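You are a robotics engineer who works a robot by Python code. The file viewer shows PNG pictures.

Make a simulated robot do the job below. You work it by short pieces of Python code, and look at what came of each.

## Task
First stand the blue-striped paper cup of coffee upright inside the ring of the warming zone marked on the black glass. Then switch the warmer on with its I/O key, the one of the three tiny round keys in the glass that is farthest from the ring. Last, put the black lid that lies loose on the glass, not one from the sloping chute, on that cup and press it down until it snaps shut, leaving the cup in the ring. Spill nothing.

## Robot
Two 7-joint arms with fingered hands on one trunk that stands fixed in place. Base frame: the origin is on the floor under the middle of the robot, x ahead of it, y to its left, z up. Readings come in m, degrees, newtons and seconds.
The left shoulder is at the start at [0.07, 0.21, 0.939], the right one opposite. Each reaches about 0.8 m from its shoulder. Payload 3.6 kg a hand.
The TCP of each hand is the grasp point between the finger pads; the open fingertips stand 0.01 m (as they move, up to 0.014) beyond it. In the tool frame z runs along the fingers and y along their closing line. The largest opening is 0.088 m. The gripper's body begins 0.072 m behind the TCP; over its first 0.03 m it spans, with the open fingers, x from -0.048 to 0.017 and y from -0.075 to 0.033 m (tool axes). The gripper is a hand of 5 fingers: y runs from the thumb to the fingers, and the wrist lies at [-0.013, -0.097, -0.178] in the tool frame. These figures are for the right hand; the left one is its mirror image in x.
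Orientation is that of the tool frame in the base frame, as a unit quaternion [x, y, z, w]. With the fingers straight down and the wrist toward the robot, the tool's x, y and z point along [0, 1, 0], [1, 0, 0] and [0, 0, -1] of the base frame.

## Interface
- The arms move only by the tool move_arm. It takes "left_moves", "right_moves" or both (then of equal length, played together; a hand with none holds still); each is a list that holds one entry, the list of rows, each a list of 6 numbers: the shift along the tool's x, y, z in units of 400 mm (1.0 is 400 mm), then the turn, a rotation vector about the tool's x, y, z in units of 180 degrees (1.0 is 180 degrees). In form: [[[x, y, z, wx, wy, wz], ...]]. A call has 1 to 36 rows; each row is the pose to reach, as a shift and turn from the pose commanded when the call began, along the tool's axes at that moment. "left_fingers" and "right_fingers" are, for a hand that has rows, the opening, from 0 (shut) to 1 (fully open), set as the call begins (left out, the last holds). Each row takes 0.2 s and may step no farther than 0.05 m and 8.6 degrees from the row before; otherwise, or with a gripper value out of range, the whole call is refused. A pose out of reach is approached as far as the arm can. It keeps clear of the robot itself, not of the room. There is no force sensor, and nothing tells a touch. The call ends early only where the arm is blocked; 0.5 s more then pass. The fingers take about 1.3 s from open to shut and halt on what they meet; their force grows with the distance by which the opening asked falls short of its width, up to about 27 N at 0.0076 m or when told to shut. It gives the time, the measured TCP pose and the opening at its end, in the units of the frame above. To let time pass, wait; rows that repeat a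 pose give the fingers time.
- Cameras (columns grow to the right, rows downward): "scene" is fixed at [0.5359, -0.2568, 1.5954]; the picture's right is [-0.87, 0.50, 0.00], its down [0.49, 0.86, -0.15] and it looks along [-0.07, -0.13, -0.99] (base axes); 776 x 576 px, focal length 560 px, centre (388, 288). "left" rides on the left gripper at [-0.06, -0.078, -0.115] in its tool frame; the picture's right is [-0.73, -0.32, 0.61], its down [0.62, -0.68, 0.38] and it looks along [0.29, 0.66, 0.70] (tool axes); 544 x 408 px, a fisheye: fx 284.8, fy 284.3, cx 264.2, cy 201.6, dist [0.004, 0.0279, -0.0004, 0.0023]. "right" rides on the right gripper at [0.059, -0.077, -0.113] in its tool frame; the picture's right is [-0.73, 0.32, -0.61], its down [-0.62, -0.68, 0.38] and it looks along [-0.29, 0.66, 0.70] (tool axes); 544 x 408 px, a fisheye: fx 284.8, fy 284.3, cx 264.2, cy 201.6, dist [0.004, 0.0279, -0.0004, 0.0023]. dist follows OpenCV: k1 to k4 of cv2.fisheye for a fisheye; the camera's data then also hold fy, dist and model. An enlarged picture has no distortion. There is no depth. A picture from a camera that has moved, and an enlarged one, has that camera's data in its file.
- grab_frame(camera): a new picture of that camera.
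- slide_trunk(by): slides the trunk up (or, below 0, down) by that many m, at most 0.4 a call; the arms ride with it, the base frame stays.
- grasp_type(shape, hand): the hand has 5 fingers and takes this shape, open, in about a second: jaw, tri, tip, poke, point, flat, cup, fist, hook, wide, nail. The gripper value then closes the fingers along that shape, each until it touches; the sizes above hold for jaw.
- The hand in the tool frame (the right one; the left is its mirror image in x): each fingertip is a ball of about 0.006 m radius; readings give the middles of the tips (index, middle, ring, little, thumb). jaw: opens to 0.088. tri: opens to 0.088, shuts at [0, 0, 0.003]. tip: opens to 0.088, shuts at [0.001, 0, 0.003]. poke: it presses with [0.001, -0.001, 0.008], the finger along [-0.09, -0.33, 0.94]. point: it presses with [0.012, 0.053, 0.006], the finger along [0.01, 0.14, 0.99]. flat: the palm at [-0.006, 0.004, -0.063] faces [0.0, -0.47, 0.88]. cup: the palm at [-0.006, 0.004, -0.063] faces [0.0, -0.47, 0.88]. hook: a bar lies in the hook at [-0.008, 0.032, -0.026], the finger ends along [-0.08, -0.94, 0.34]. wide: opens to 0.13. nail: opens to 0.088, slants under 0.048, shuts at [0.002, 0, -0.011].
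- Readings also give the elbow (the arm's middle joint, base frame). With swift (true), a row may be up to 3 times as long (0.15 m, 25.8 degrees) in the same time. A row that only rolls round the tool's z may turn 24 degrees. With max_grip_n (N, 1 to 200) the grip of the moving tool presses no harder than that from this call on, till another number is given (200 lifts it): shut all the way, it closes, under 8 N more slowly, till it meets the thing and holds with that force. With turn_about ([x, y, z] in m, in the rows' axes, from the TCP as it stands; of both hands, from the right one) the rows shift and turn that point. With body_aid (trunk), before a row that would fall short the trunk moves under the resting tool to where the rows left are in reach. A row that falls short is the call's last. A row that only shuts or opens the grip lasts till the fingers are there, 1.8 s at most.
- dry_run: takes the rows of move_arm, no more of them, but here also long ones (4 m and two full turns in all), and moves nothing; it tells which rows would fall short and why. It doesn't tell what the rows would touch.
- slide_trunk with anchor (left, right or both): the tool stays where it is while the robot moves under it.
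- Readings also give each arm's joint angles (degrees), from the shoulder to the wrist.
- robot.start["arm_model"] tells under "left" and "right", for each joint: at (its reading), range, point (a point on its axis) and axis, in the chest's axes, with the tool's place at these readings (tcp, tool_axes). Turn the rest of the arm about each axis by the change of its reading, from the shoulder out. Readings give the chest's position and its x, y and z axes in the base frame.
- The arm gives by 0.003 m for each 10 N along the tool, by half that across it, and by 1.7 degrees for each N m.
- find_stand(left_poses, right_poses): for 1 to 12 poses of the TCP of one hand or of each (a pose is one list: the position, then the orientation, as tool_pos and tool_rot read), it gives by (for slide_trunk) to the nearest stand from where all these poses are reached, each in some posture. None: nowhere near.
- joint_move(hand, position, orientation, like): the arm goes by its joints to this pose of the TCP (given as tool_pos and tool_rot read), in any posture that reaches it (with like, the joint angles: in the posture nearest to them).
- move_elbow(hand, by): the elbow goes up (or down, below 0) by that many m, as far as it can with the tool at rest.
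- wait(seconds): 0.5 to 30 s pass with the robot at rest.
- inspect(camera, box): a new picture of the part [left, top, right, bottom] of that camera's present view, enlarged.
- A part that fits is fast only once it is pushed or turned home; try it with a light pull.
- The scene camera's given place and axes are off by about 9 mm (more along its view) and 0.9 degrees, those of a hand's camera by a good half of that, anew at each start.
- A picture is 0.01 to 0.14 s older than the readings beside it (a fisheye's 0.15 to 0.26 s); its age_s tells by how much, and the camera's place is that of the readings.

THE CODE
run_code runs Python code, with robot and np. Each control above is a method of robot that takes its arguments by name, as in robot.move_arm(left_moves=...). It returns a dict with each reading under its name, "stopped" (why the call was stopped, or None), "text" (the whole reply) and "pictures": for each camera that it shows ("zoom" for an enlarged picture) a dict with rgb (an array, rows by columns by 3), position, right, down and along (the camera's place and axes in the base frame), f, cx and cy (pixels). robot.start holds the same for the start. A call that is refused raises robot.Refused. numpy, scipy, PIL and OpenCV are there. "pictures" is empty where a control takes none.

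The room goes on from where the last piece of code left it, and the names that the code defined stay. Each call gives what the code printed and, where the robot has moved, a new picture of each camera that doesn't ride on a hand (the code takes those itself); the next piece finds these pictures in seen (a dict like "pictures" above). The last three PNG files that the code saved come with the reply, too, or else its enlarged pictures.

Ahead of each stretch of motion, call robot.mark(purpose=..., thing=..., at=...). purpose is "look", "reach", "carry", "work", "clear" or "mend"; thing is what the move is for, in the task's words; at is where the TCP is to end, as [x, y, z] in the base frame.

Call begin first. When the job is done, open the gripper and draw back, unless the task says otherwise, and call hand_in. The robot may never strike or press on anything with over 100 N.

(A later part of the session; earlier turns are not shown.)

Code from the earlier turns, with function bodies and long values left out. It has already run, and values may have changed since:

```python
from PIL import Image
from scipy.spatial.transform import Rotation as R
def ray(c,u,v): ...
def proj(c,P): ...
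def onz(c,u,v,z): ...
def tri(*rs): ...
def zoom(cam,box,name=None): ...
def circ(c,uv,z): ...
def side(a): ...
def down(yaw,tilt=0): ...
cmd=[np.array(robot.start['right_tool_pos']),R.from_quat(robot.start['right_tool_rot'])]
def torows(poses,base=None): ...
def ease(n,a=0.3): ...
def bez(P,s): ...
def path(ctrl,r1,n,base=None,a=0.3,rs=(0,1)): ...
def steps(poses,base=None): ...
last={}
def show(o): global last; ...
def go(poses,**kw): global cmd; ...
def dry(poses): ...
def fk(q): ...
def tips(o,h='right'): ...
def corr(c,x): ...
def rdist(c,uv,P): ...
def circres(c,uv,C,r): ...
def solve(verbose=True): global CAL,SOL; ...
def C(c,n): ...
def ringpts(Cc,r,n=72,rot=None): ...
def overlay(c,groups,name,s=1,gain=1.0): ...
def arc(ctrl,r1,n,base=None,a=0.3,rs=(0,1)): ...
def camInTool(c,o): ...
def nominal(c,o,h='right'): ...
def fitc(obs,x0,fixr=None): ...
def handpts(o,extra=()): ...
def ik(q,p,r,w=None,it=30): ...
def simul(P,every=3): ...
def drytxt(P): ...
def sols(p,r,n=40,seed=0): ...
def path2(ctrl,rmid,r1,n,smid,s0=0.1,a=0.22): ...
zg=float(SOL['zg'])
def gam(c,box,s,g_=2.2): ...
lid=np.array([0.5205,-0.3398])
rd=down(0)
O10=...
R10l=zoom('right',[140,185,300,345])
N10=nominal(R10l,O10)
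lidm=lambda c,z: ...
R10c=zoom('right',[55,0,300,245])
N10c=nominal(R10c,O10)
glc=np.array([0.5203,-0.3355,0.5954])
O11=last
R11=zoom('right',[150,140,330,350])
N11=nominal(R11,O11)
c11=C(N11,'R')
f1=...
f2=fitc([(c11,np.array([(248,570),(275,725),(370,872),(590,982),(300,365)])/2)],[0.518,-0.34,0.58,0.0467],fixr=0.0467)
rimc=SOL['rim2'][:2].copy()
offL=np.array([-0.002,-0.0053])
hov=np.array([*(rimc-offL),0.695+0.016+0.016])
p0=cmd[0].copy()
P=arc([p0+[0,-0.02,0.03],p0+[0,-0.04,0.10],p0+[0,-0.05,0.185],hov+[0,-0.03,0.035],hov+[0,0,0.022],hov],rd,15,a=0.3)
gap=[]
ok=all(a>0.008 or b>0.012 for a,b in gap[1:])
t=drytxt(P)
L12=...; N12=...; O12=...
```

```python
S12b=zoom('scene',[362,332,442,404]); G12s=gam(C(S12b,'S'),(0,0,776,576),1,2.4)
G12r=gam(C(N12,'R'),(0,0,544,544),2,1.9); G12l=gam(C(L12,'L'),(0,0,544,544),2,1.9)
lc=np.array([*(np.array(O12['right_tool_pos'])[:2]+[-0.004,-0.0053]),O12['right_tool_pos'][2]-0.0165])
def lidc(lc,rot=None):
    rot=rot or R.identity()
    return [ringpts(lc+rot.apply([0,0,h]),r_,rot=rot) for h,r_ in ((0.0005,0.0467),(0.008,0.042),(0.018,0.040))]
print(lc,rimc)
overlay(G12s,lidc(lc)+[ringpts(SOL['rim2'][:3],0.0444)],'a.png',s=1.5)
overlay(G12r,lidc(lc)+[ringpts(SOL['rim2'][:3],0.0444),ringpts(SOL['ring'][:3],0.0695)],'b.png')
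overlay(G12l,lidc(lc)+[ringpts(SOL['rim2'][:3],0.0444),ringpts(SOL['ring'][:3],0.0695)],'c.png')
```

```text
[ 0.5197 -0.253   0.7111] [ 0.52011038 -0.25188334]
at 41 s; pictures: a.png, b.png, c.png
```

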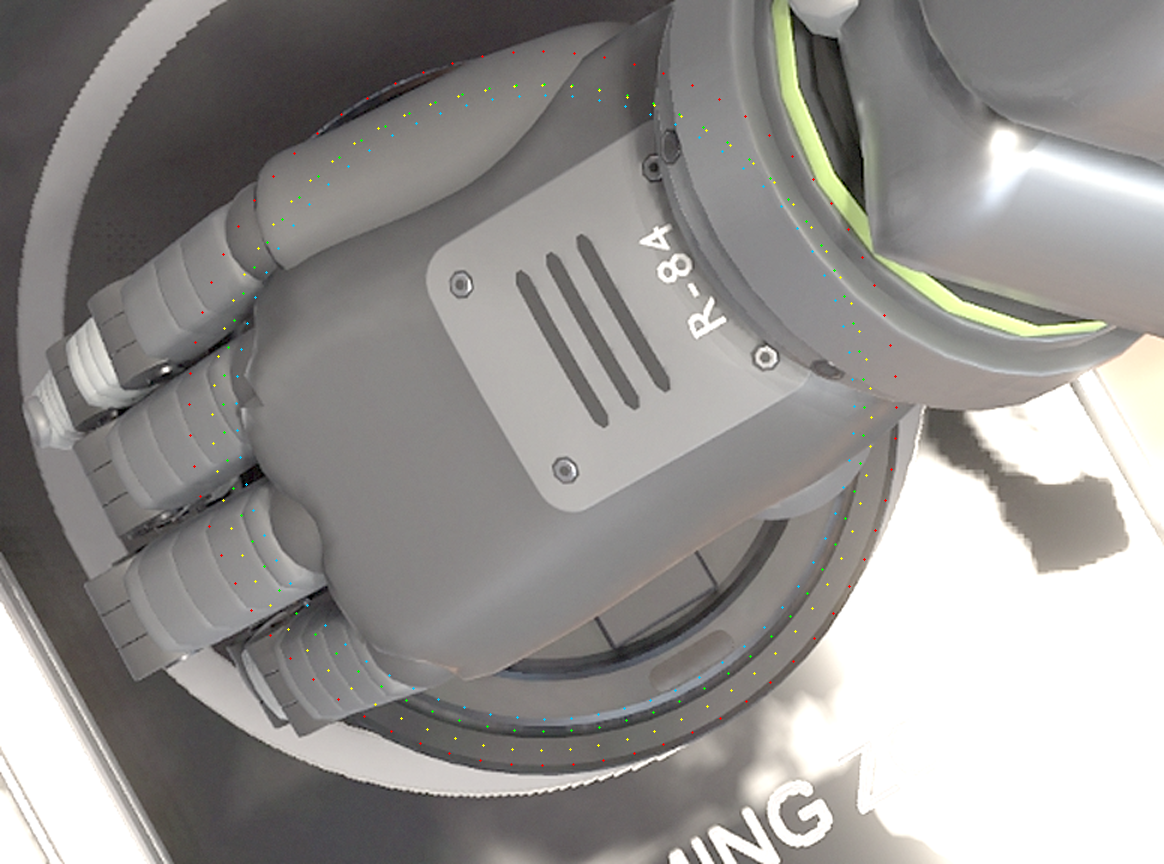

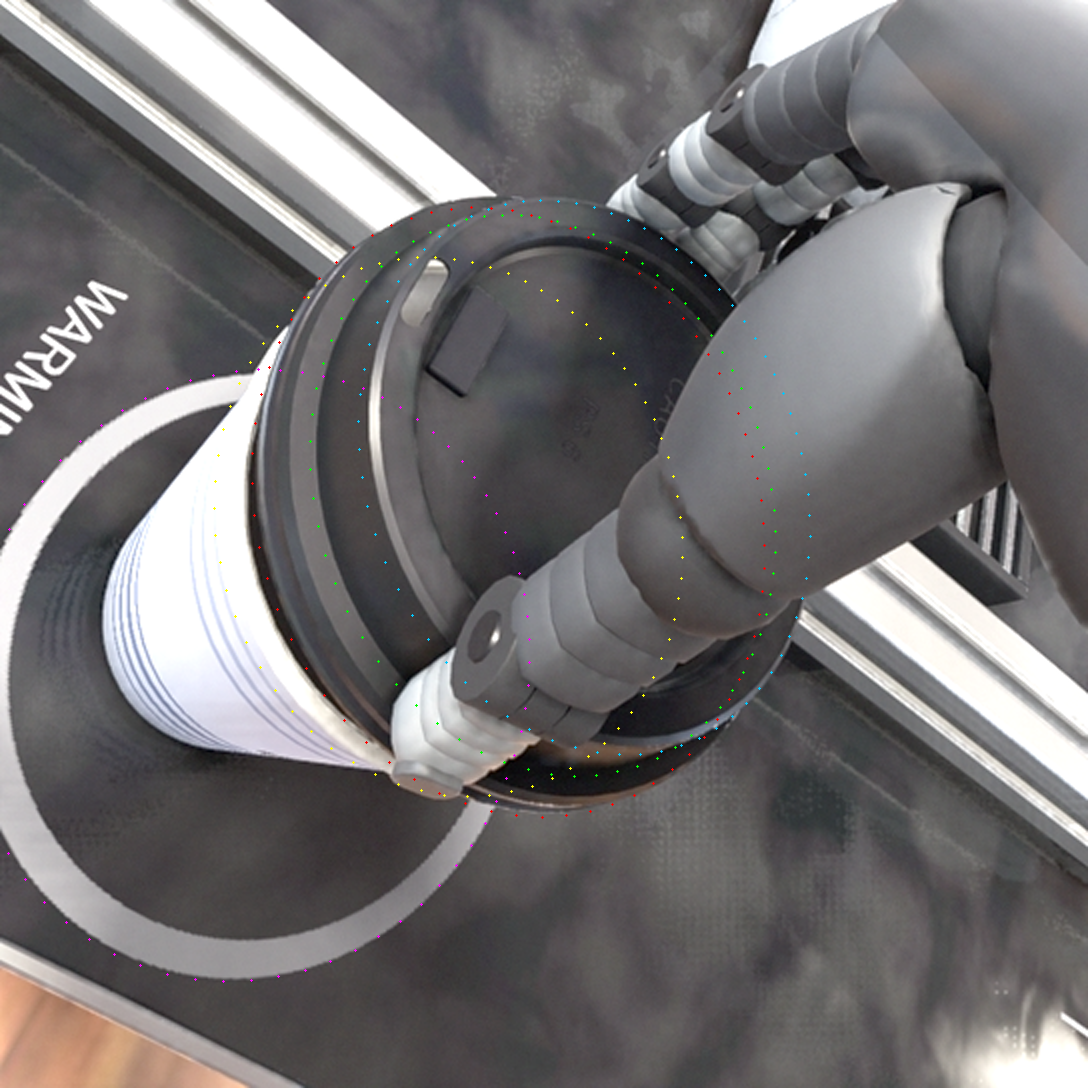

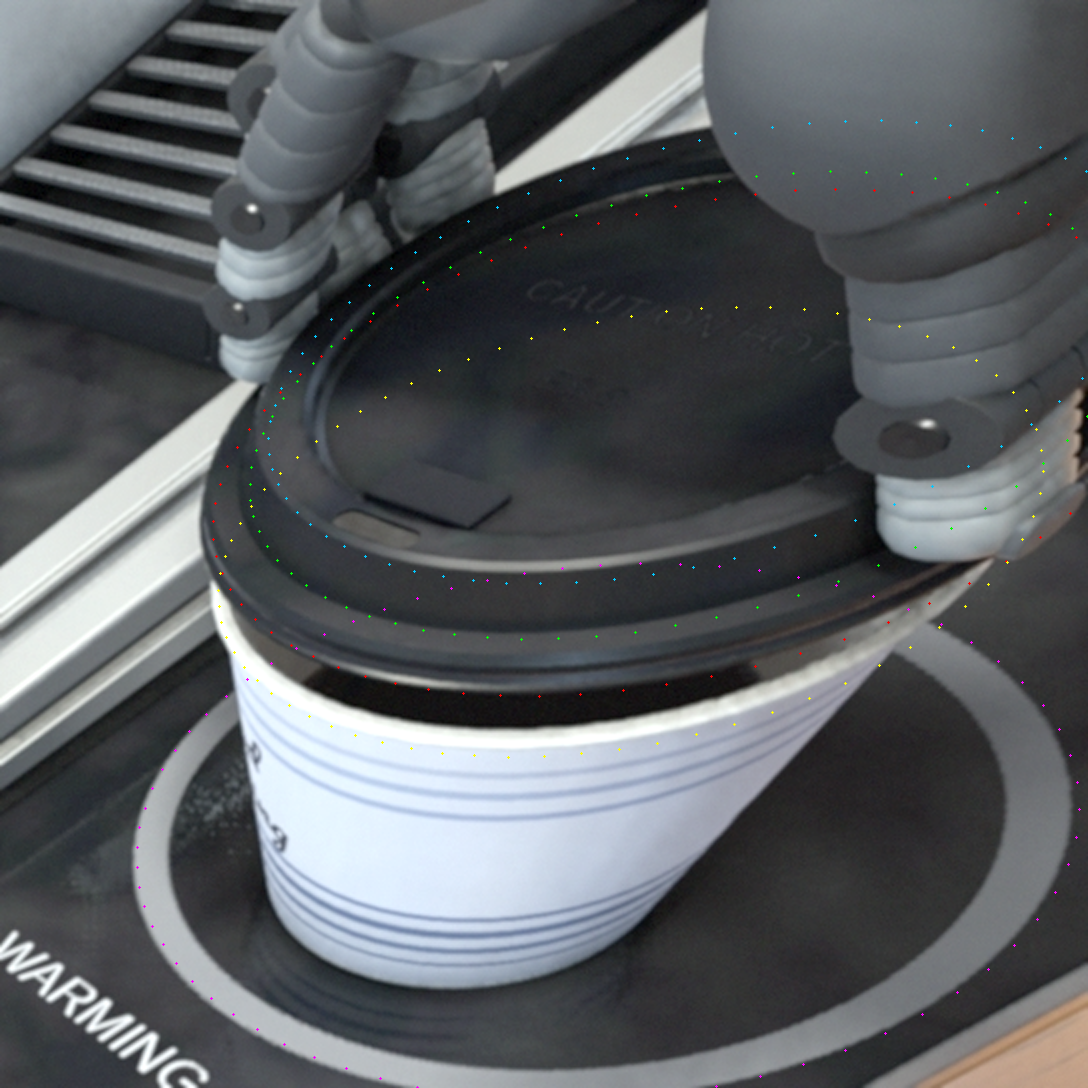

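```python
seat=cmd[0]+[0.0004,0.0008,0]; seat[2]=0.7078
o=go(path([seat],rd,5,a=0.45)); O13=last
def views(o,tag):
    Rz=zoom('right',[150,140,350,380]); Gr=gam(C(nominal(Rz,o),'R'),(0,0,544,544),2,1.9)
    Lz=zoom('left',[444,50,544,200]); Gl=gam(C(Lz,'L'),(0,0,544,544),2,1.9)
    Sz=zoom('scene',[362,332,442,404]); Gs=gam(C(Sz,'S'),(0,0,776,576),1,2.4)
    return Gs,Gr,Gl
V13=views(O13,'13')
lc=np.array([*(np.array(O13['right_tool_pos'])[:2]+[-0.004,-0.005]),O13['right_tool_pos'][2]-0.0165]); print(lc)
overlay(V13[0],lidc(lc)+[ringpts(SOL['rim2'][:3],0.0444)],'a.png',s=1.5)
overlay(V13[1],lidc(lc),'b.png'); overlay(V13[2],lidc(lc),'c.png')
```

```text
t 43.0 stopped None pos [ 0.5234 -0.2466  0.7105] err mm [ 0.9 -0.8  2.7] rot err [ 0.16 -0.16  0.16] w 0.079
 joints [61.3, 62.2, -65.0, 117.4, 48.2, -72.4, 55.1] elbow [0.2211, -0.47, 0.8677] chest [0.001, -0.0022, 0.9375]
 tips [[0.004, 0.041, 0.0037], [-0.0101, 0.0426, 0.0032], [-0.0234, 0.0392, 0.0], [-0.0356, 0.051, -0.0183], [-0.0001, -0.0481, 0.0016]]
[ 0.5194 -0.2516  0.694 ]
at 43 s; pictures: scene, a.png, b.png, c.png
```

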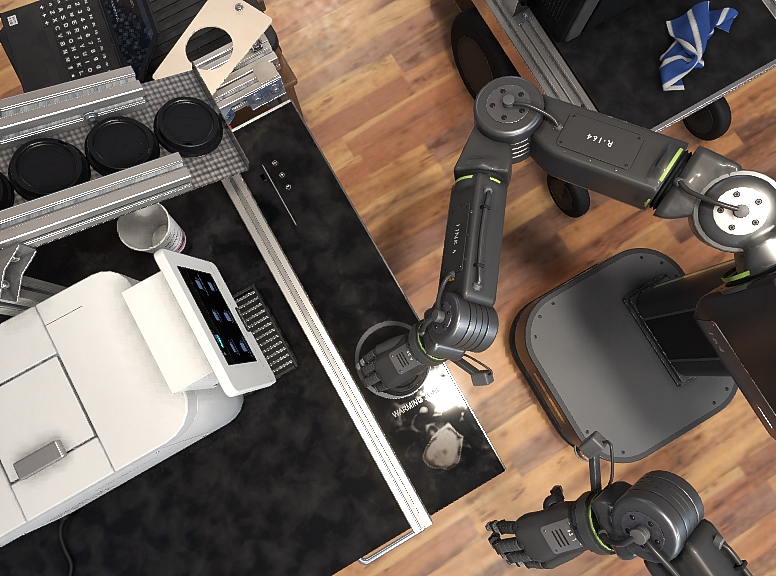

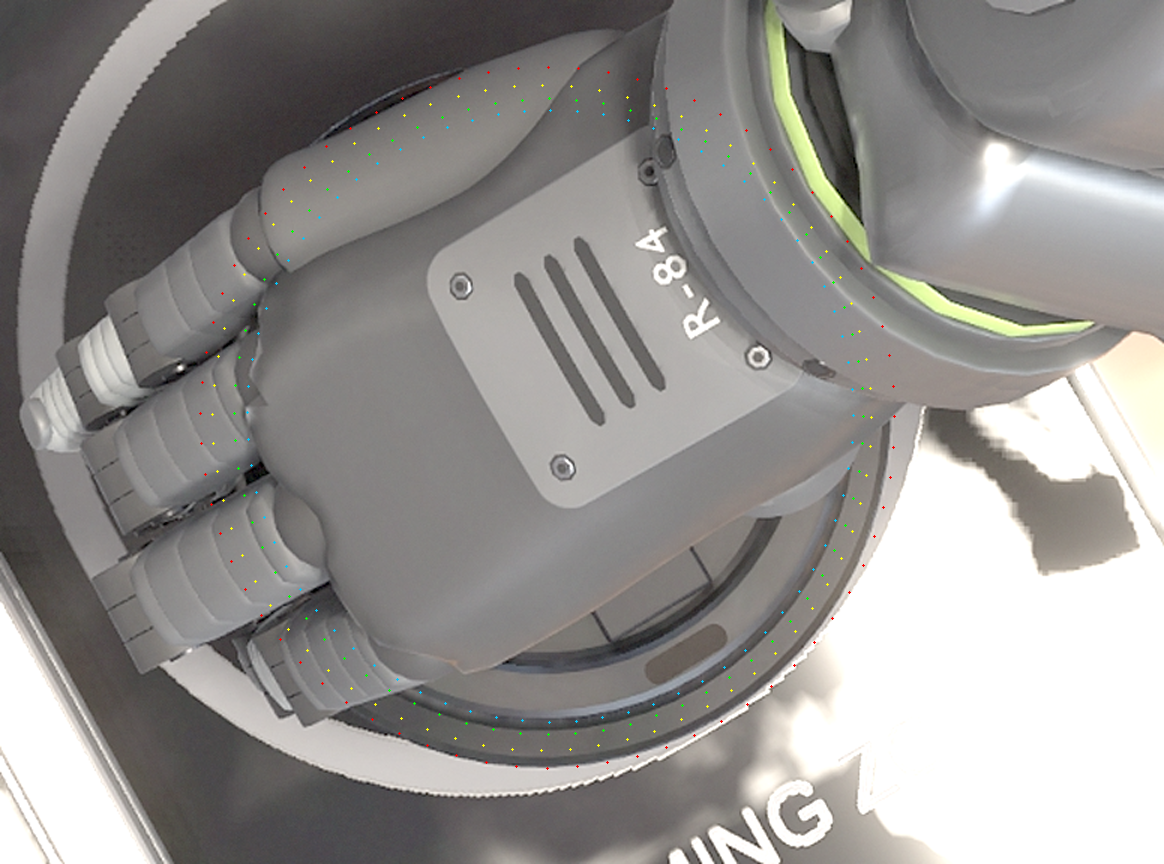

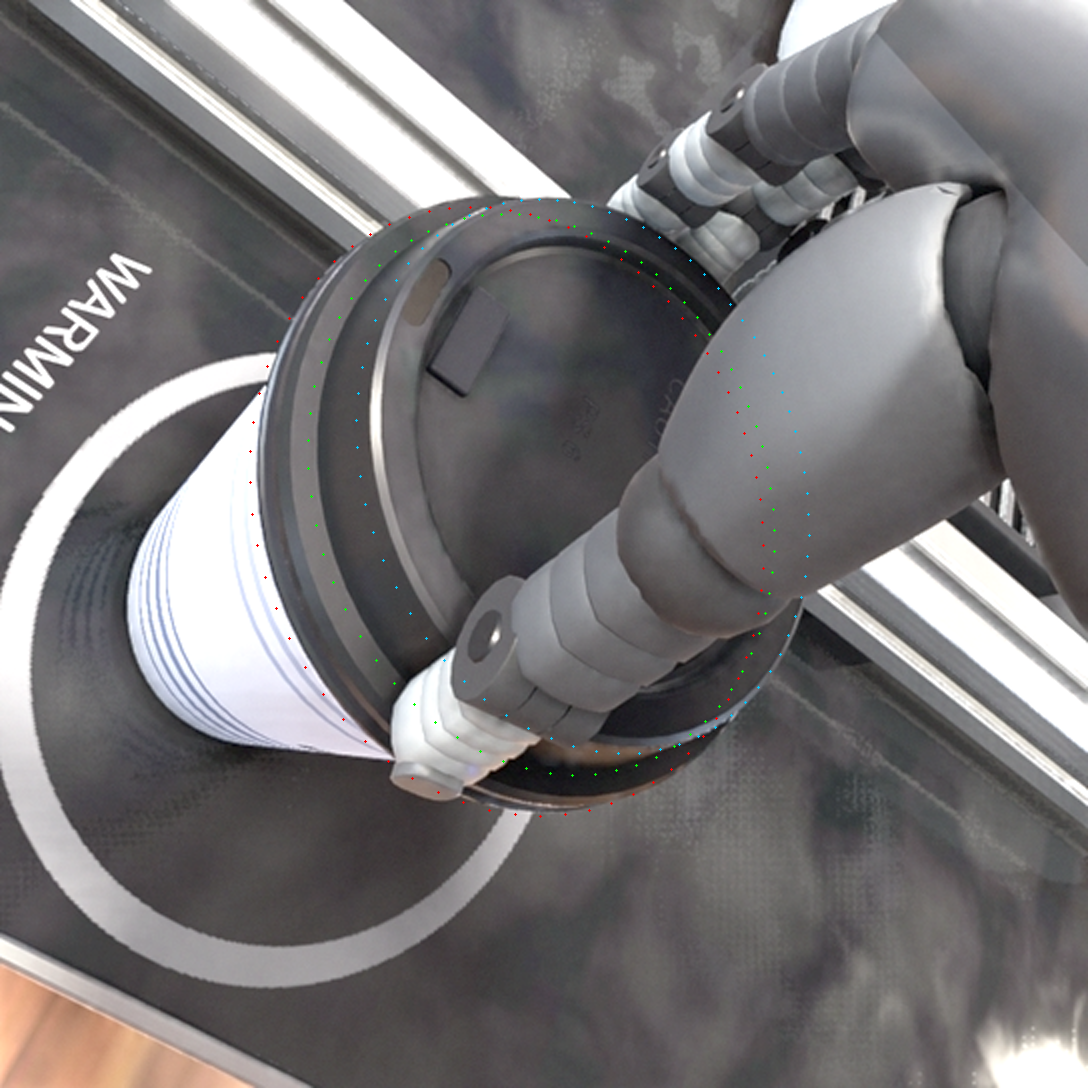

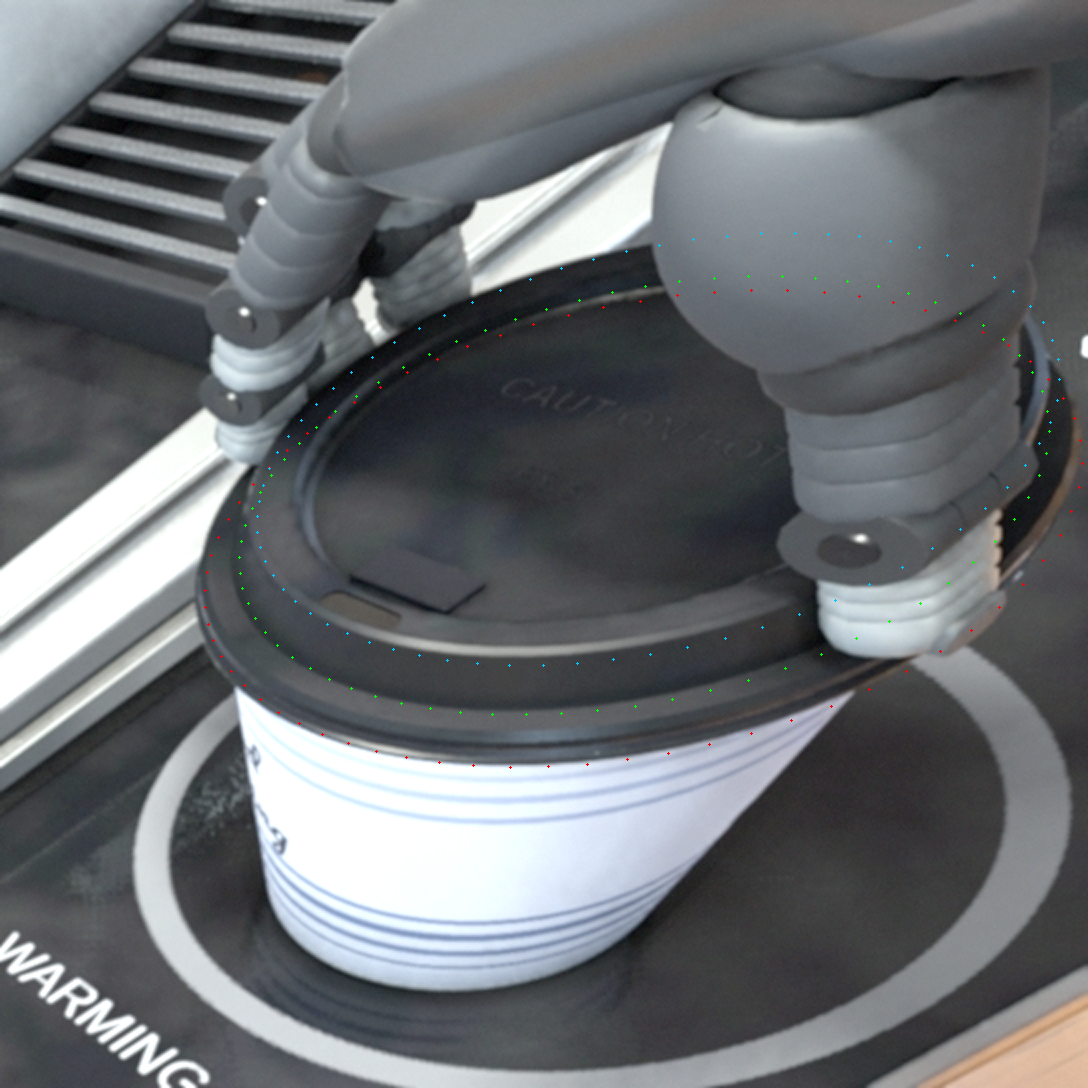

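```python
robot.mark(purpose='work',thing='black lid on the cup',at=[0.5234,-0.2466,0.705])
pr=cmd[0]+[0,0,-0.005]
o=go(path([pr],rd,3,a=0.4)); O14=last
V14=views(O14,'14')
overlay(V14[0],lidc(lc),'a.png',s=1.5)
overlay(V14[1],lidc(lc),'b.png'); overlay(V14[2],lidc(lc),'c.png')
```

```text
t 43.9 stopped None pos [ 0.5238 -0.2465  0.7089] err mm [ 1.3 -0.7  6.1] rot err [ 0.08 -0.41  0.16] w 0.0789
 joints [61.0, 62.2, -65.0, 117.4, 47.7, -72.1, 55.3] elbow [0.2235, -0.469, 0.8652] chest [0.0012, -0.0001, 0.9376]
 tips [[0.004, 0.041, 0.0037], [-0.0101, 0.0426, 0.0032], [-0.0234, 0.0392, 0.0], [-0.0358, 0.0495, -0.0182], [-0.0001, -0.0481, 0.0016]]
at 44 s; pictures: scene, a.png, b.png, c.png
```

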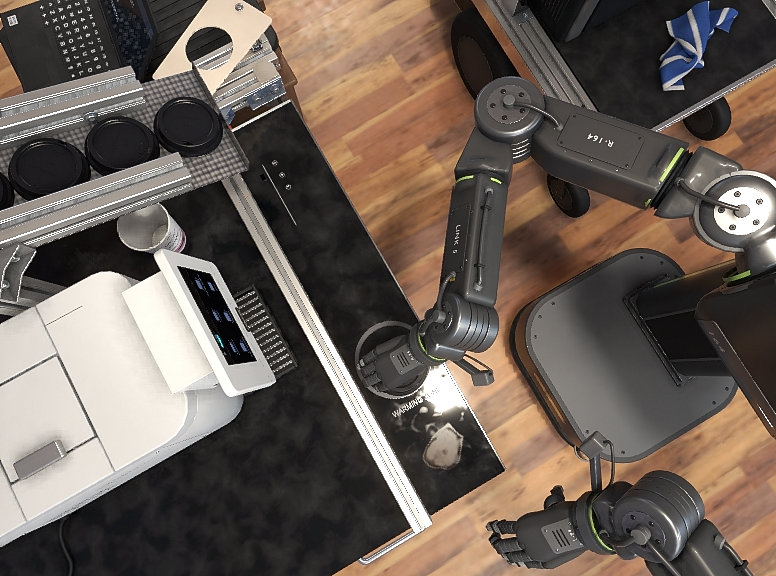

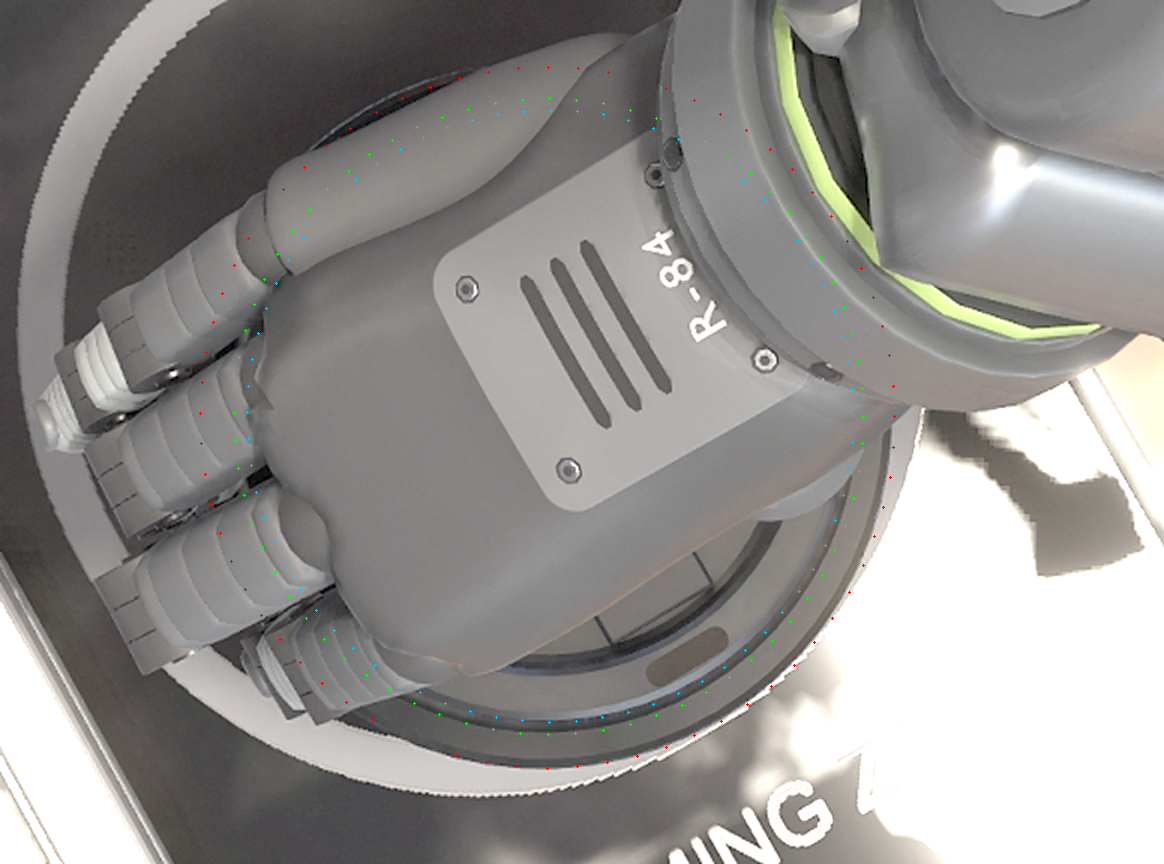

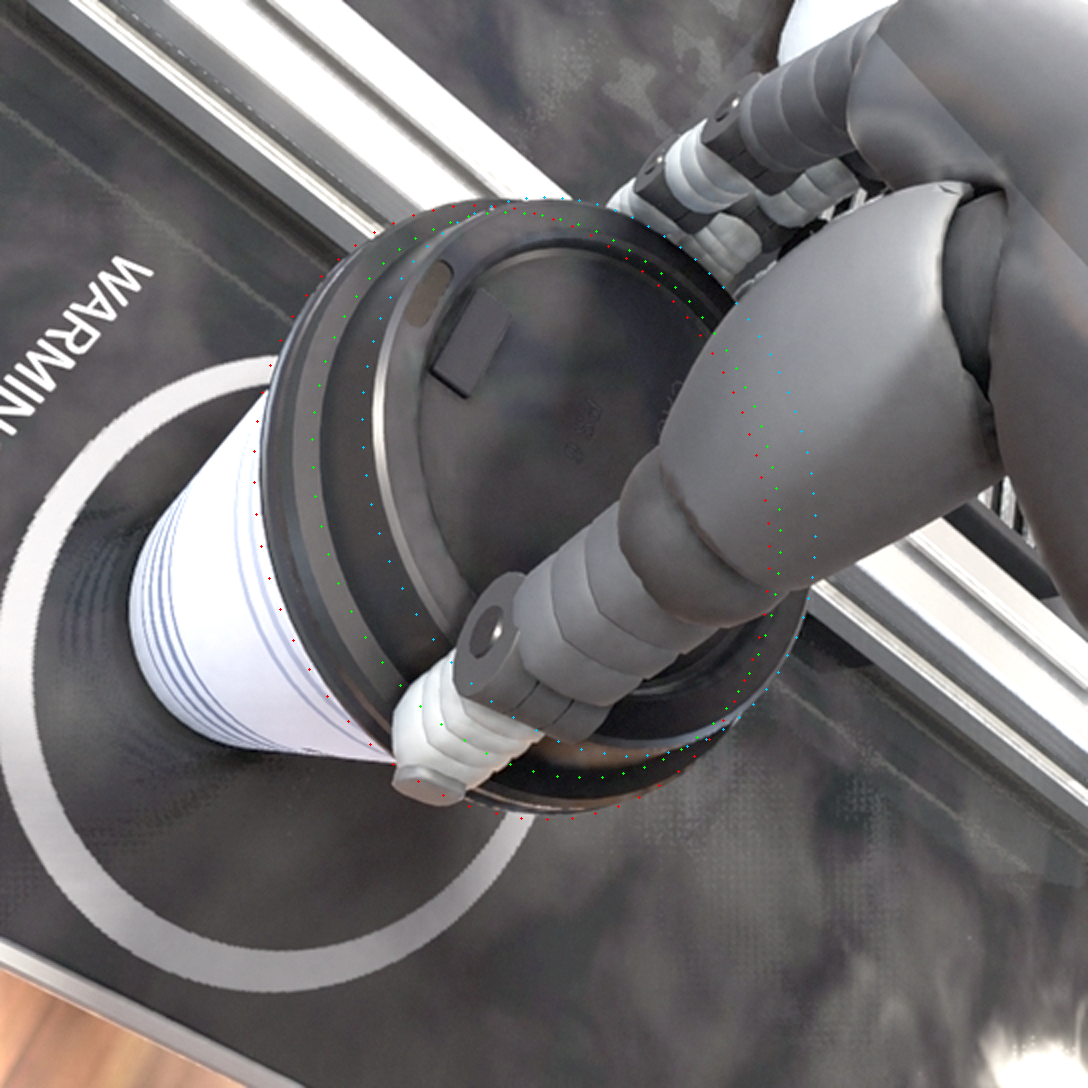

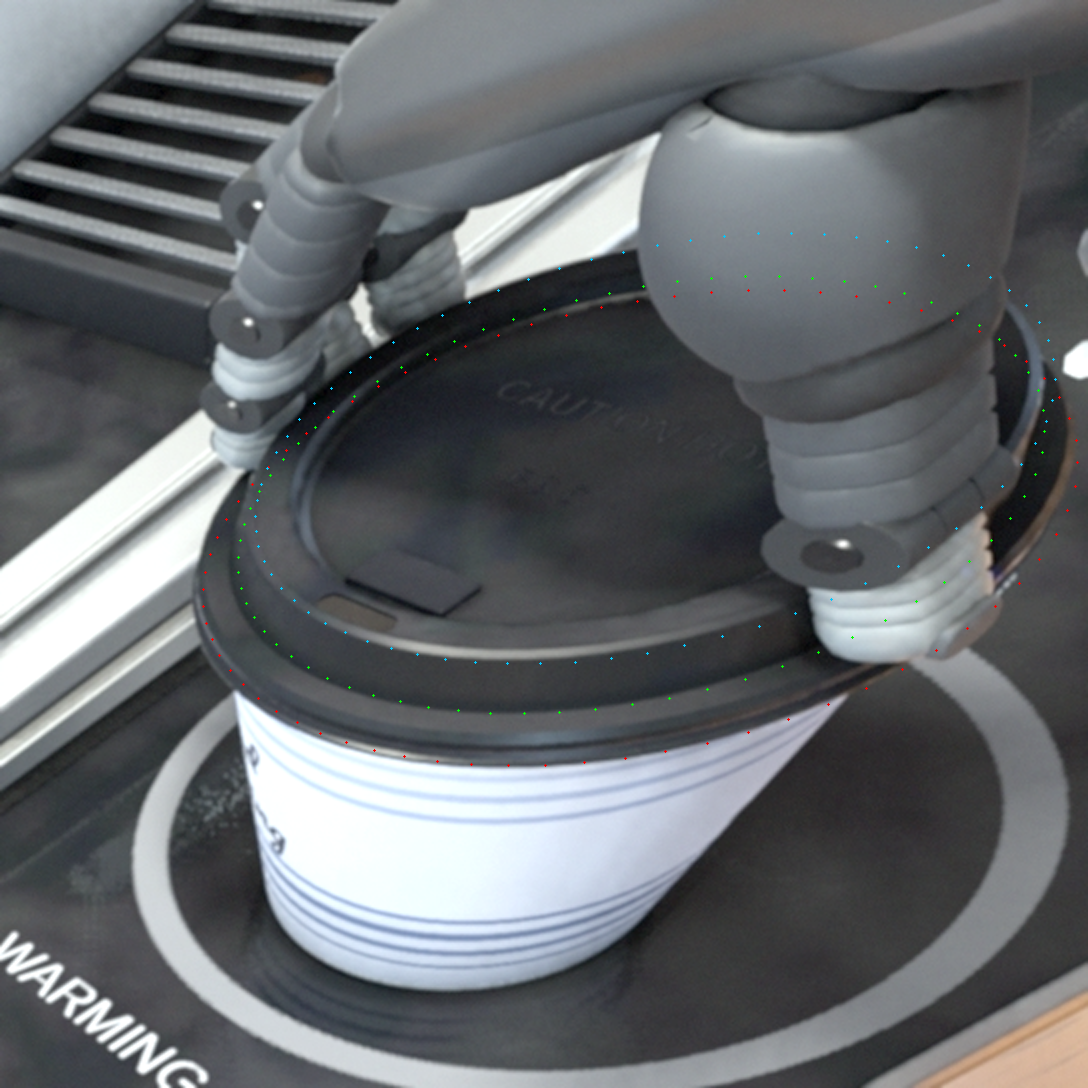

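```python
pr=cmd[0]+[-0.0004,0,-0.005]
o=go(path([pr],rd,3,a=0.4)); O15=last
V15=views(O15,'15')
overlay(V15[0],lidc(lc),'a.png',s=1.5)
overlay(V15[1],lidc(lc),'b.png'); overlay(V15[2],lidc(lc),'c.png')
```

```text
t 44.9 stopped None pos [ 0.523  -0.2456  0.7071] err mm [0.9 0.2 9.3] rot err [ 0.   -0.49 -0.08] w 0.0789
 joints [60.7, 62.0, -65.1, 117.3, 47.2, -71.9, 55.5] elbow [0.2213, -0.4713, 0.8661] chest [0.0021, -0.0002, 0.9373]
 tips [[0.004, 0.041, 0.0037], [-0.0101, 0.0426, 0.0032], [-0.0234, 0.0392, 0.0], [-0.0358, 0.0495, -0.0182], [-0.0014, -0.0485, 0.0022]]
at 45 s; pictures: scene, a.png, b.png, c.png
```

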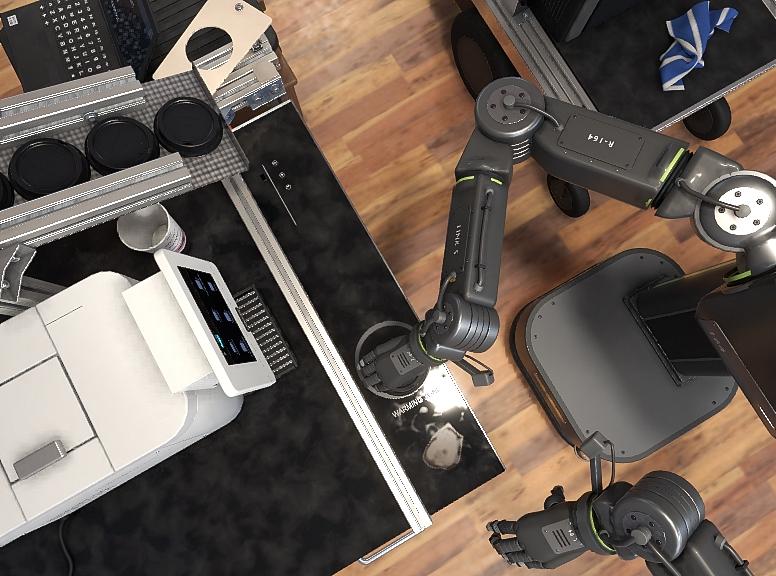

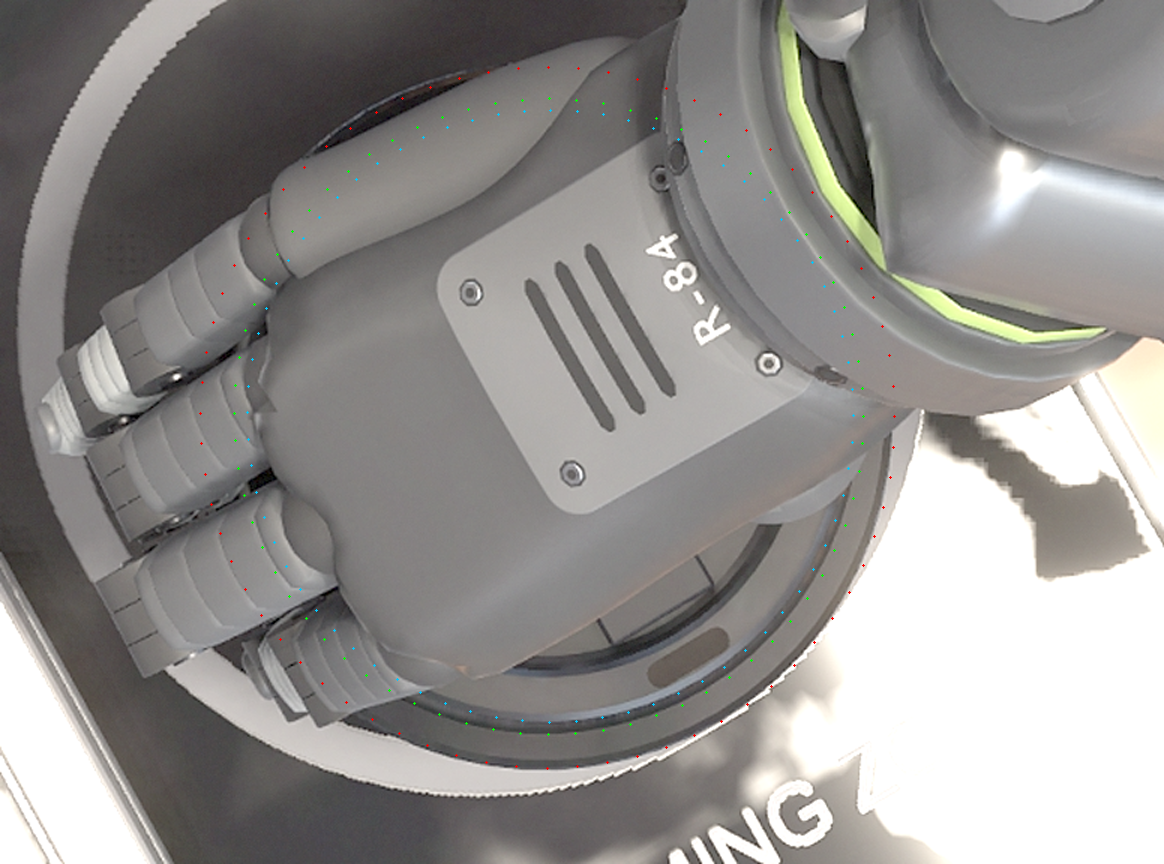

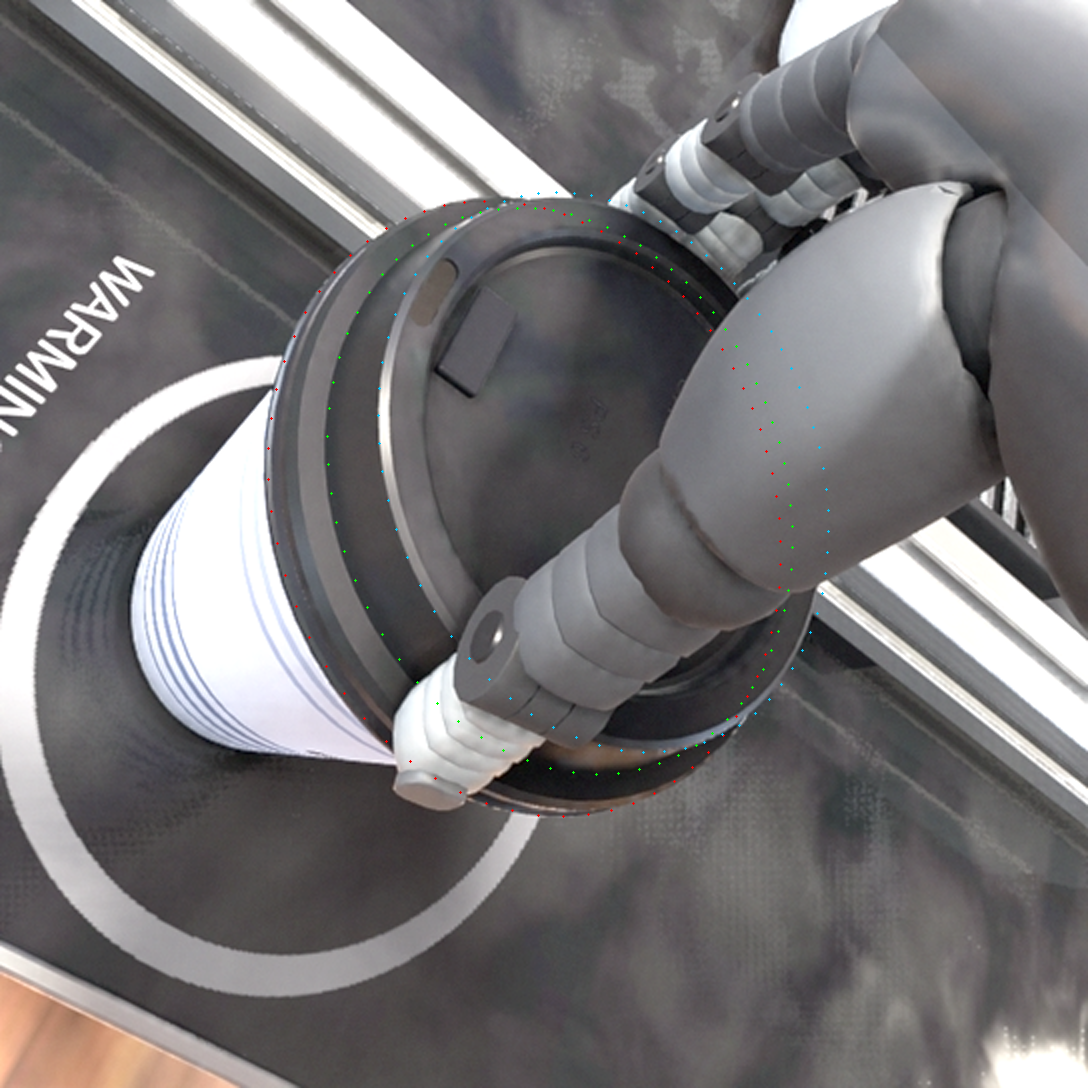

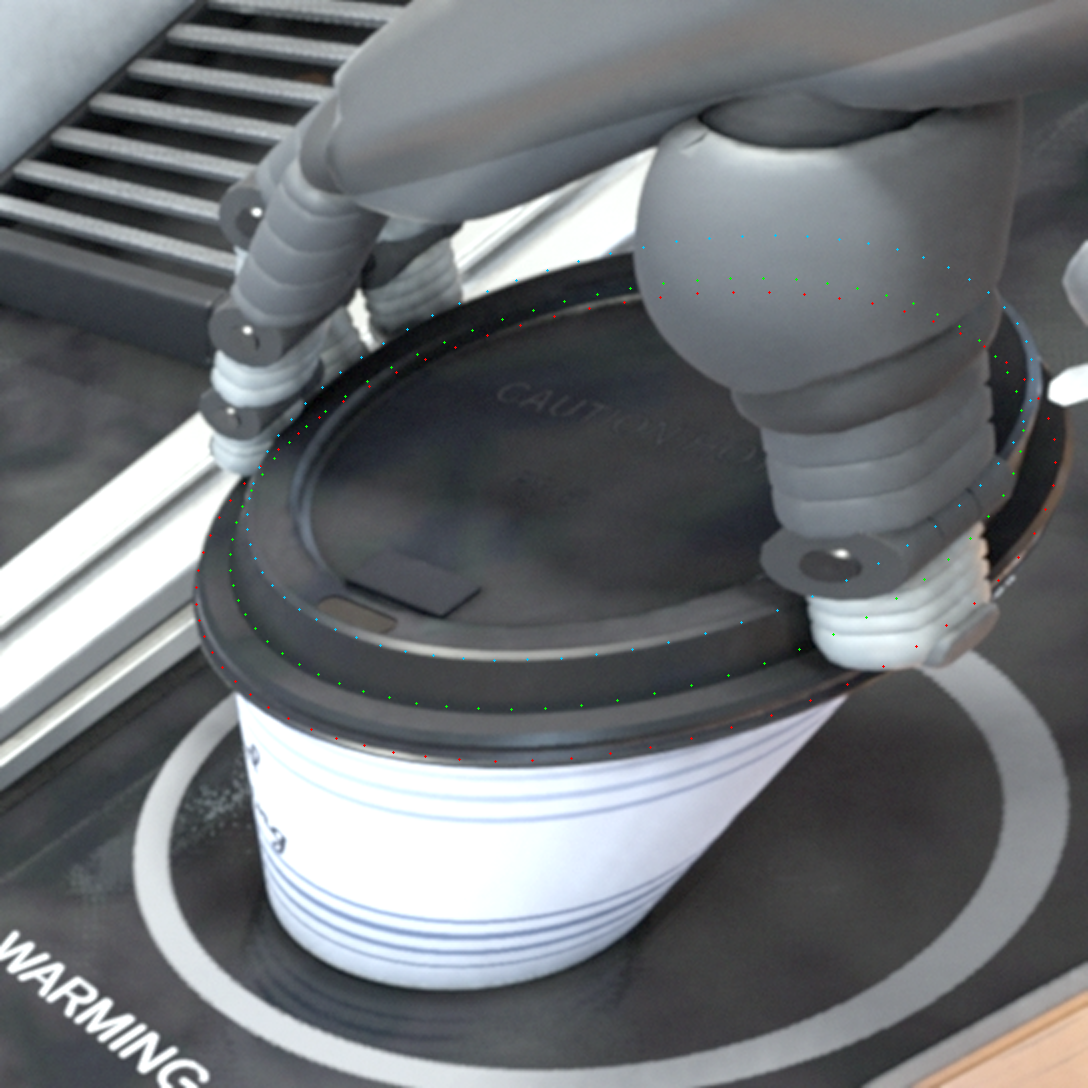

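```python
SD=zoom('scene',[235,130,325,220],'a.png')
pr=cmd[0]+[-0.0002,-0.0003,-0.005]
o=go(path([pr],rd,3,a=0.4),max_grip_n=16); O16=last
V16=views(O16,'16')
overlay(V16[1],lidc(lc),'b.png'); overlay(V16[2],lidc(lc),'c.png')
```

```text
t 45.7 stopped None pos [ 0.5226 -0.2452  0.7025] err mm [0.7 0.9 9.7] rot err [-0.08 -0.89  0.16] w 0.0764
 joints [60.1, 62.0, -65.3, 117.4, 46.4, -71.3, 55.8] elbow [0.2218, -0.4692, 0.8634] chest [0.0002, 0.0012, 0.9375]
 tips [[0.0044, 0.0411, 0.0034], [-0.0092, 0.0438, 0.0036], [-0.0236, 0.0398, -0.0002], [-0.0358, 0.0495, -0.0182], [-0.0011, -0.0471, 0.0024]]
at 46 s; pictures: scene, a.png, b.png, c.png
```

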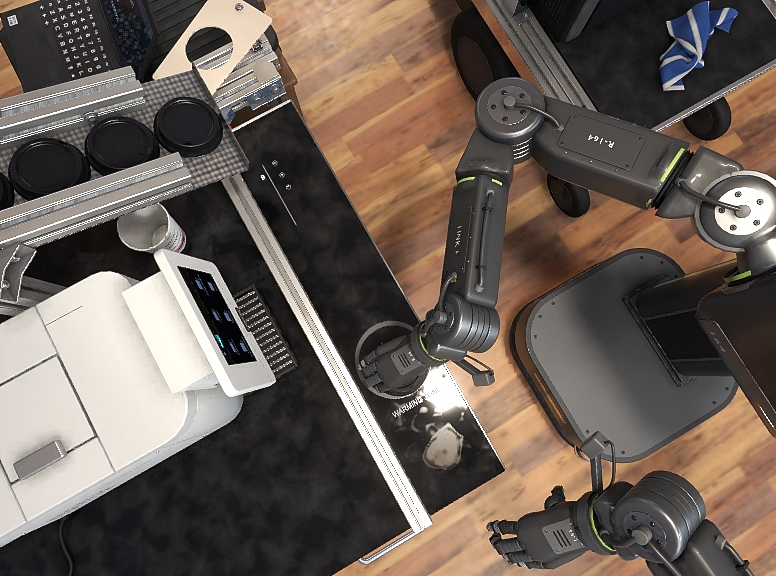

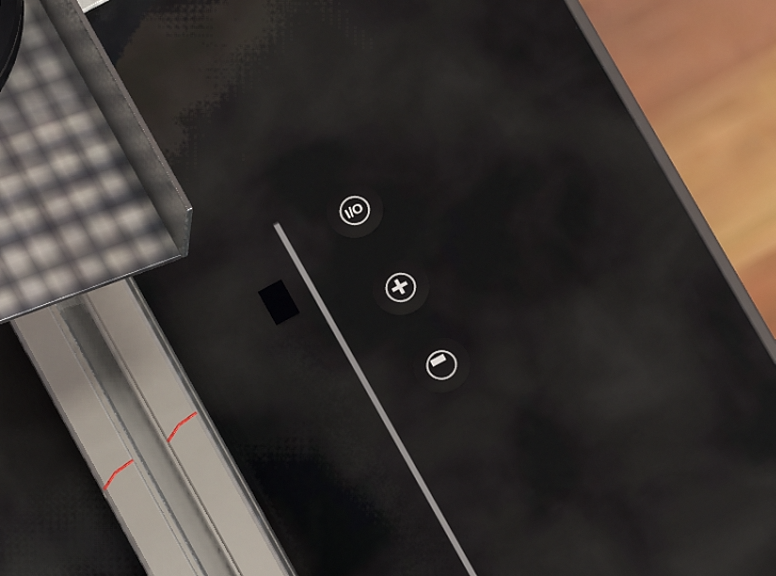

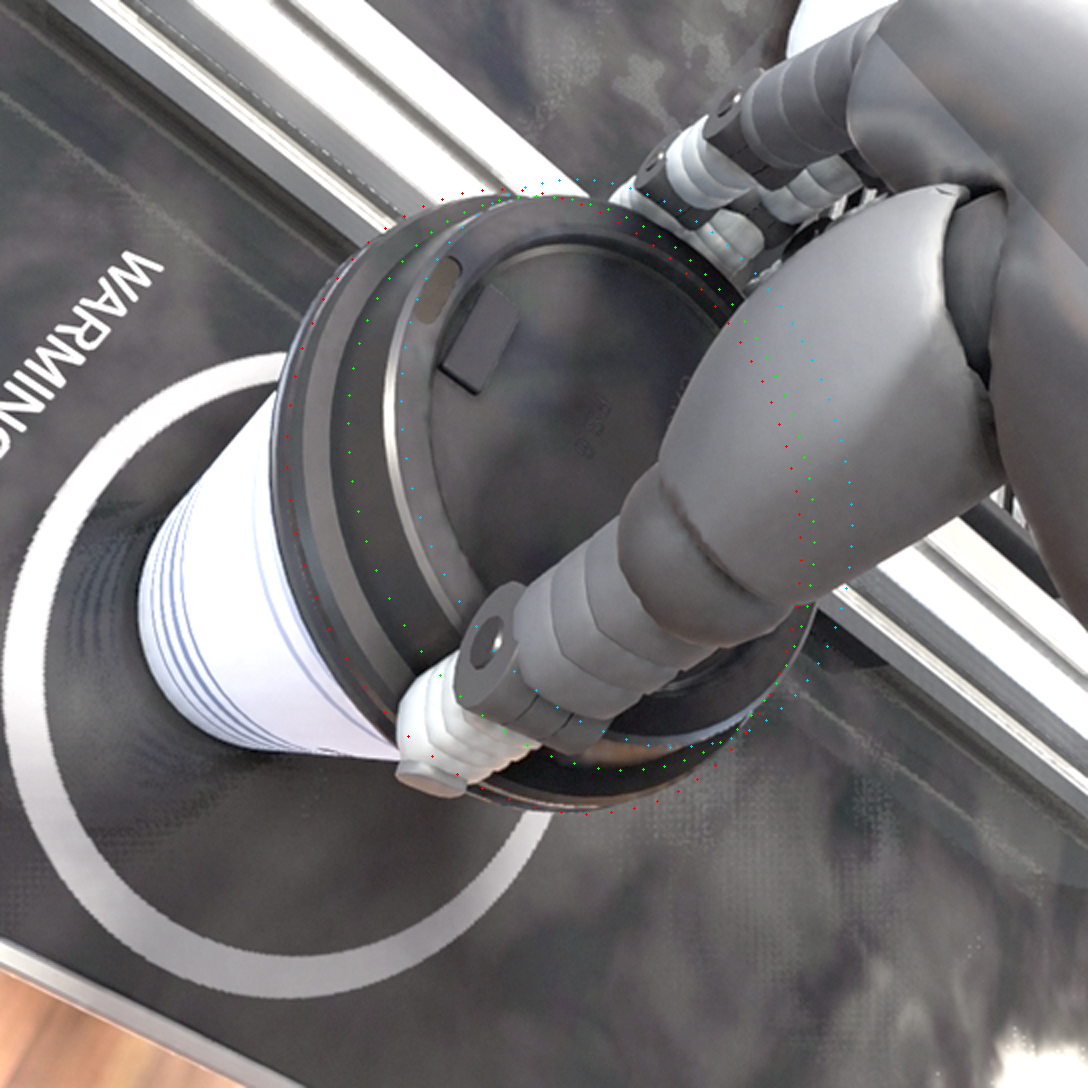

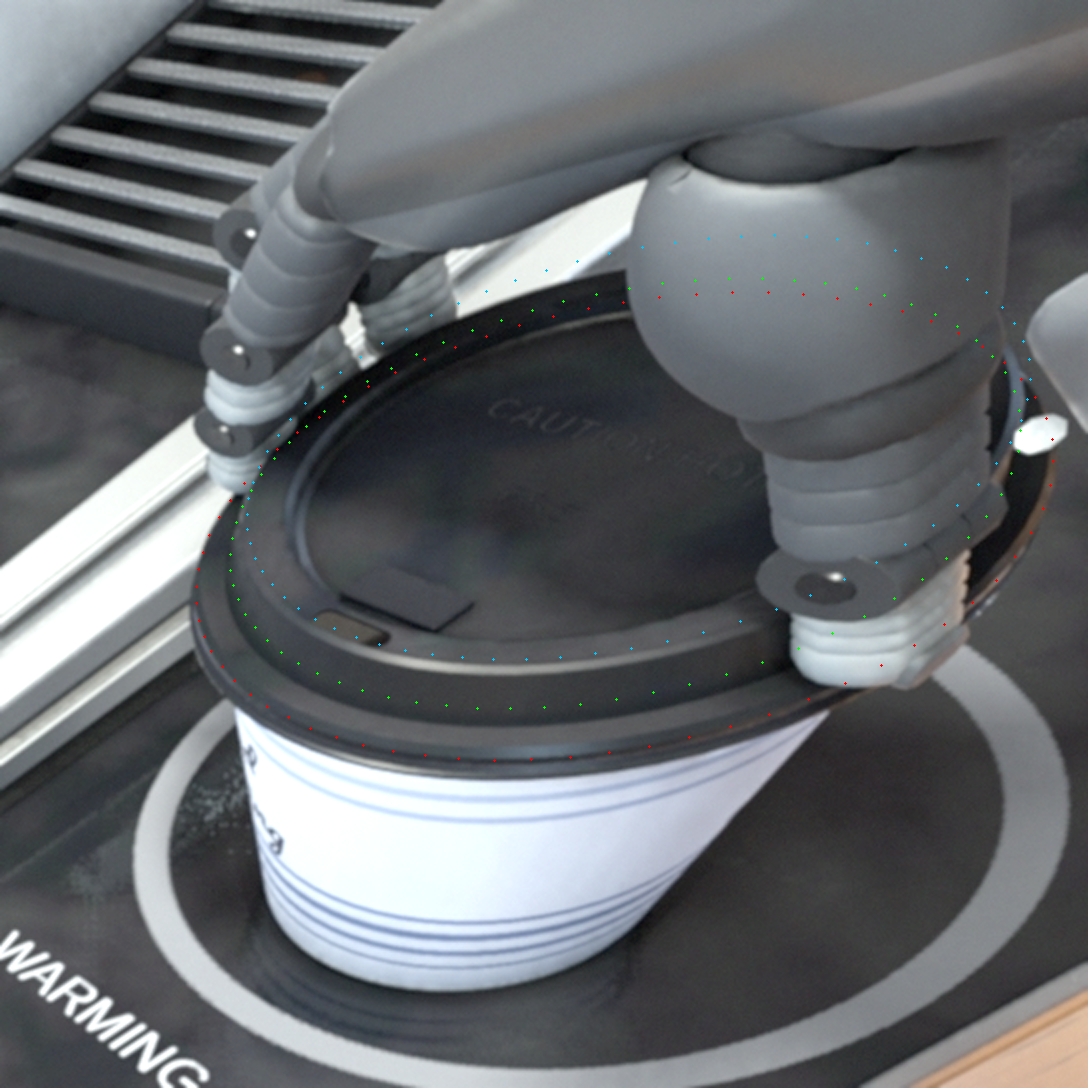

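```python
robot.mark(purpose='clear',thing='black lid on the cup',at=[0.50,-0.36,0.80])
pr=cmd[0].copy(); pr[2]=0.7030
o=go(path([pr],rd,3,a=0.4)); O17=last
V17=views(O17,'17')
lc2=lc+[0,0,-0.0035]
overlay(V17[1],lidc(lc2),'b.png'); overlay(V17[2],lidc(lc2),'c.png')
```

```text
t 46.5 stopped None pos [ 0.5207 -0.2451  0.7055] err mm [-1.2  1.   2.5] rot err [ 0.08 -0.4   0.08] w 0.0768
 joints [60.3, 62.2, -65.0, 117.8, 47.1, -72.0, 55.7] elbow [0.2226, -0.4695, 0.8663] chest [0.0018, 0.0001, 0.9382]
 tips [[0.0046, 0.0413, 0.004], [-0.0092, 0.0438, 0.0036], [-0.0236, 0.0398, -0.0002], [-0.0358, 0.0495, -0.0182], [-0.0001, -0.0469, 0.0022]]
at 47 s; pictures: scene, b.png, c.png
```

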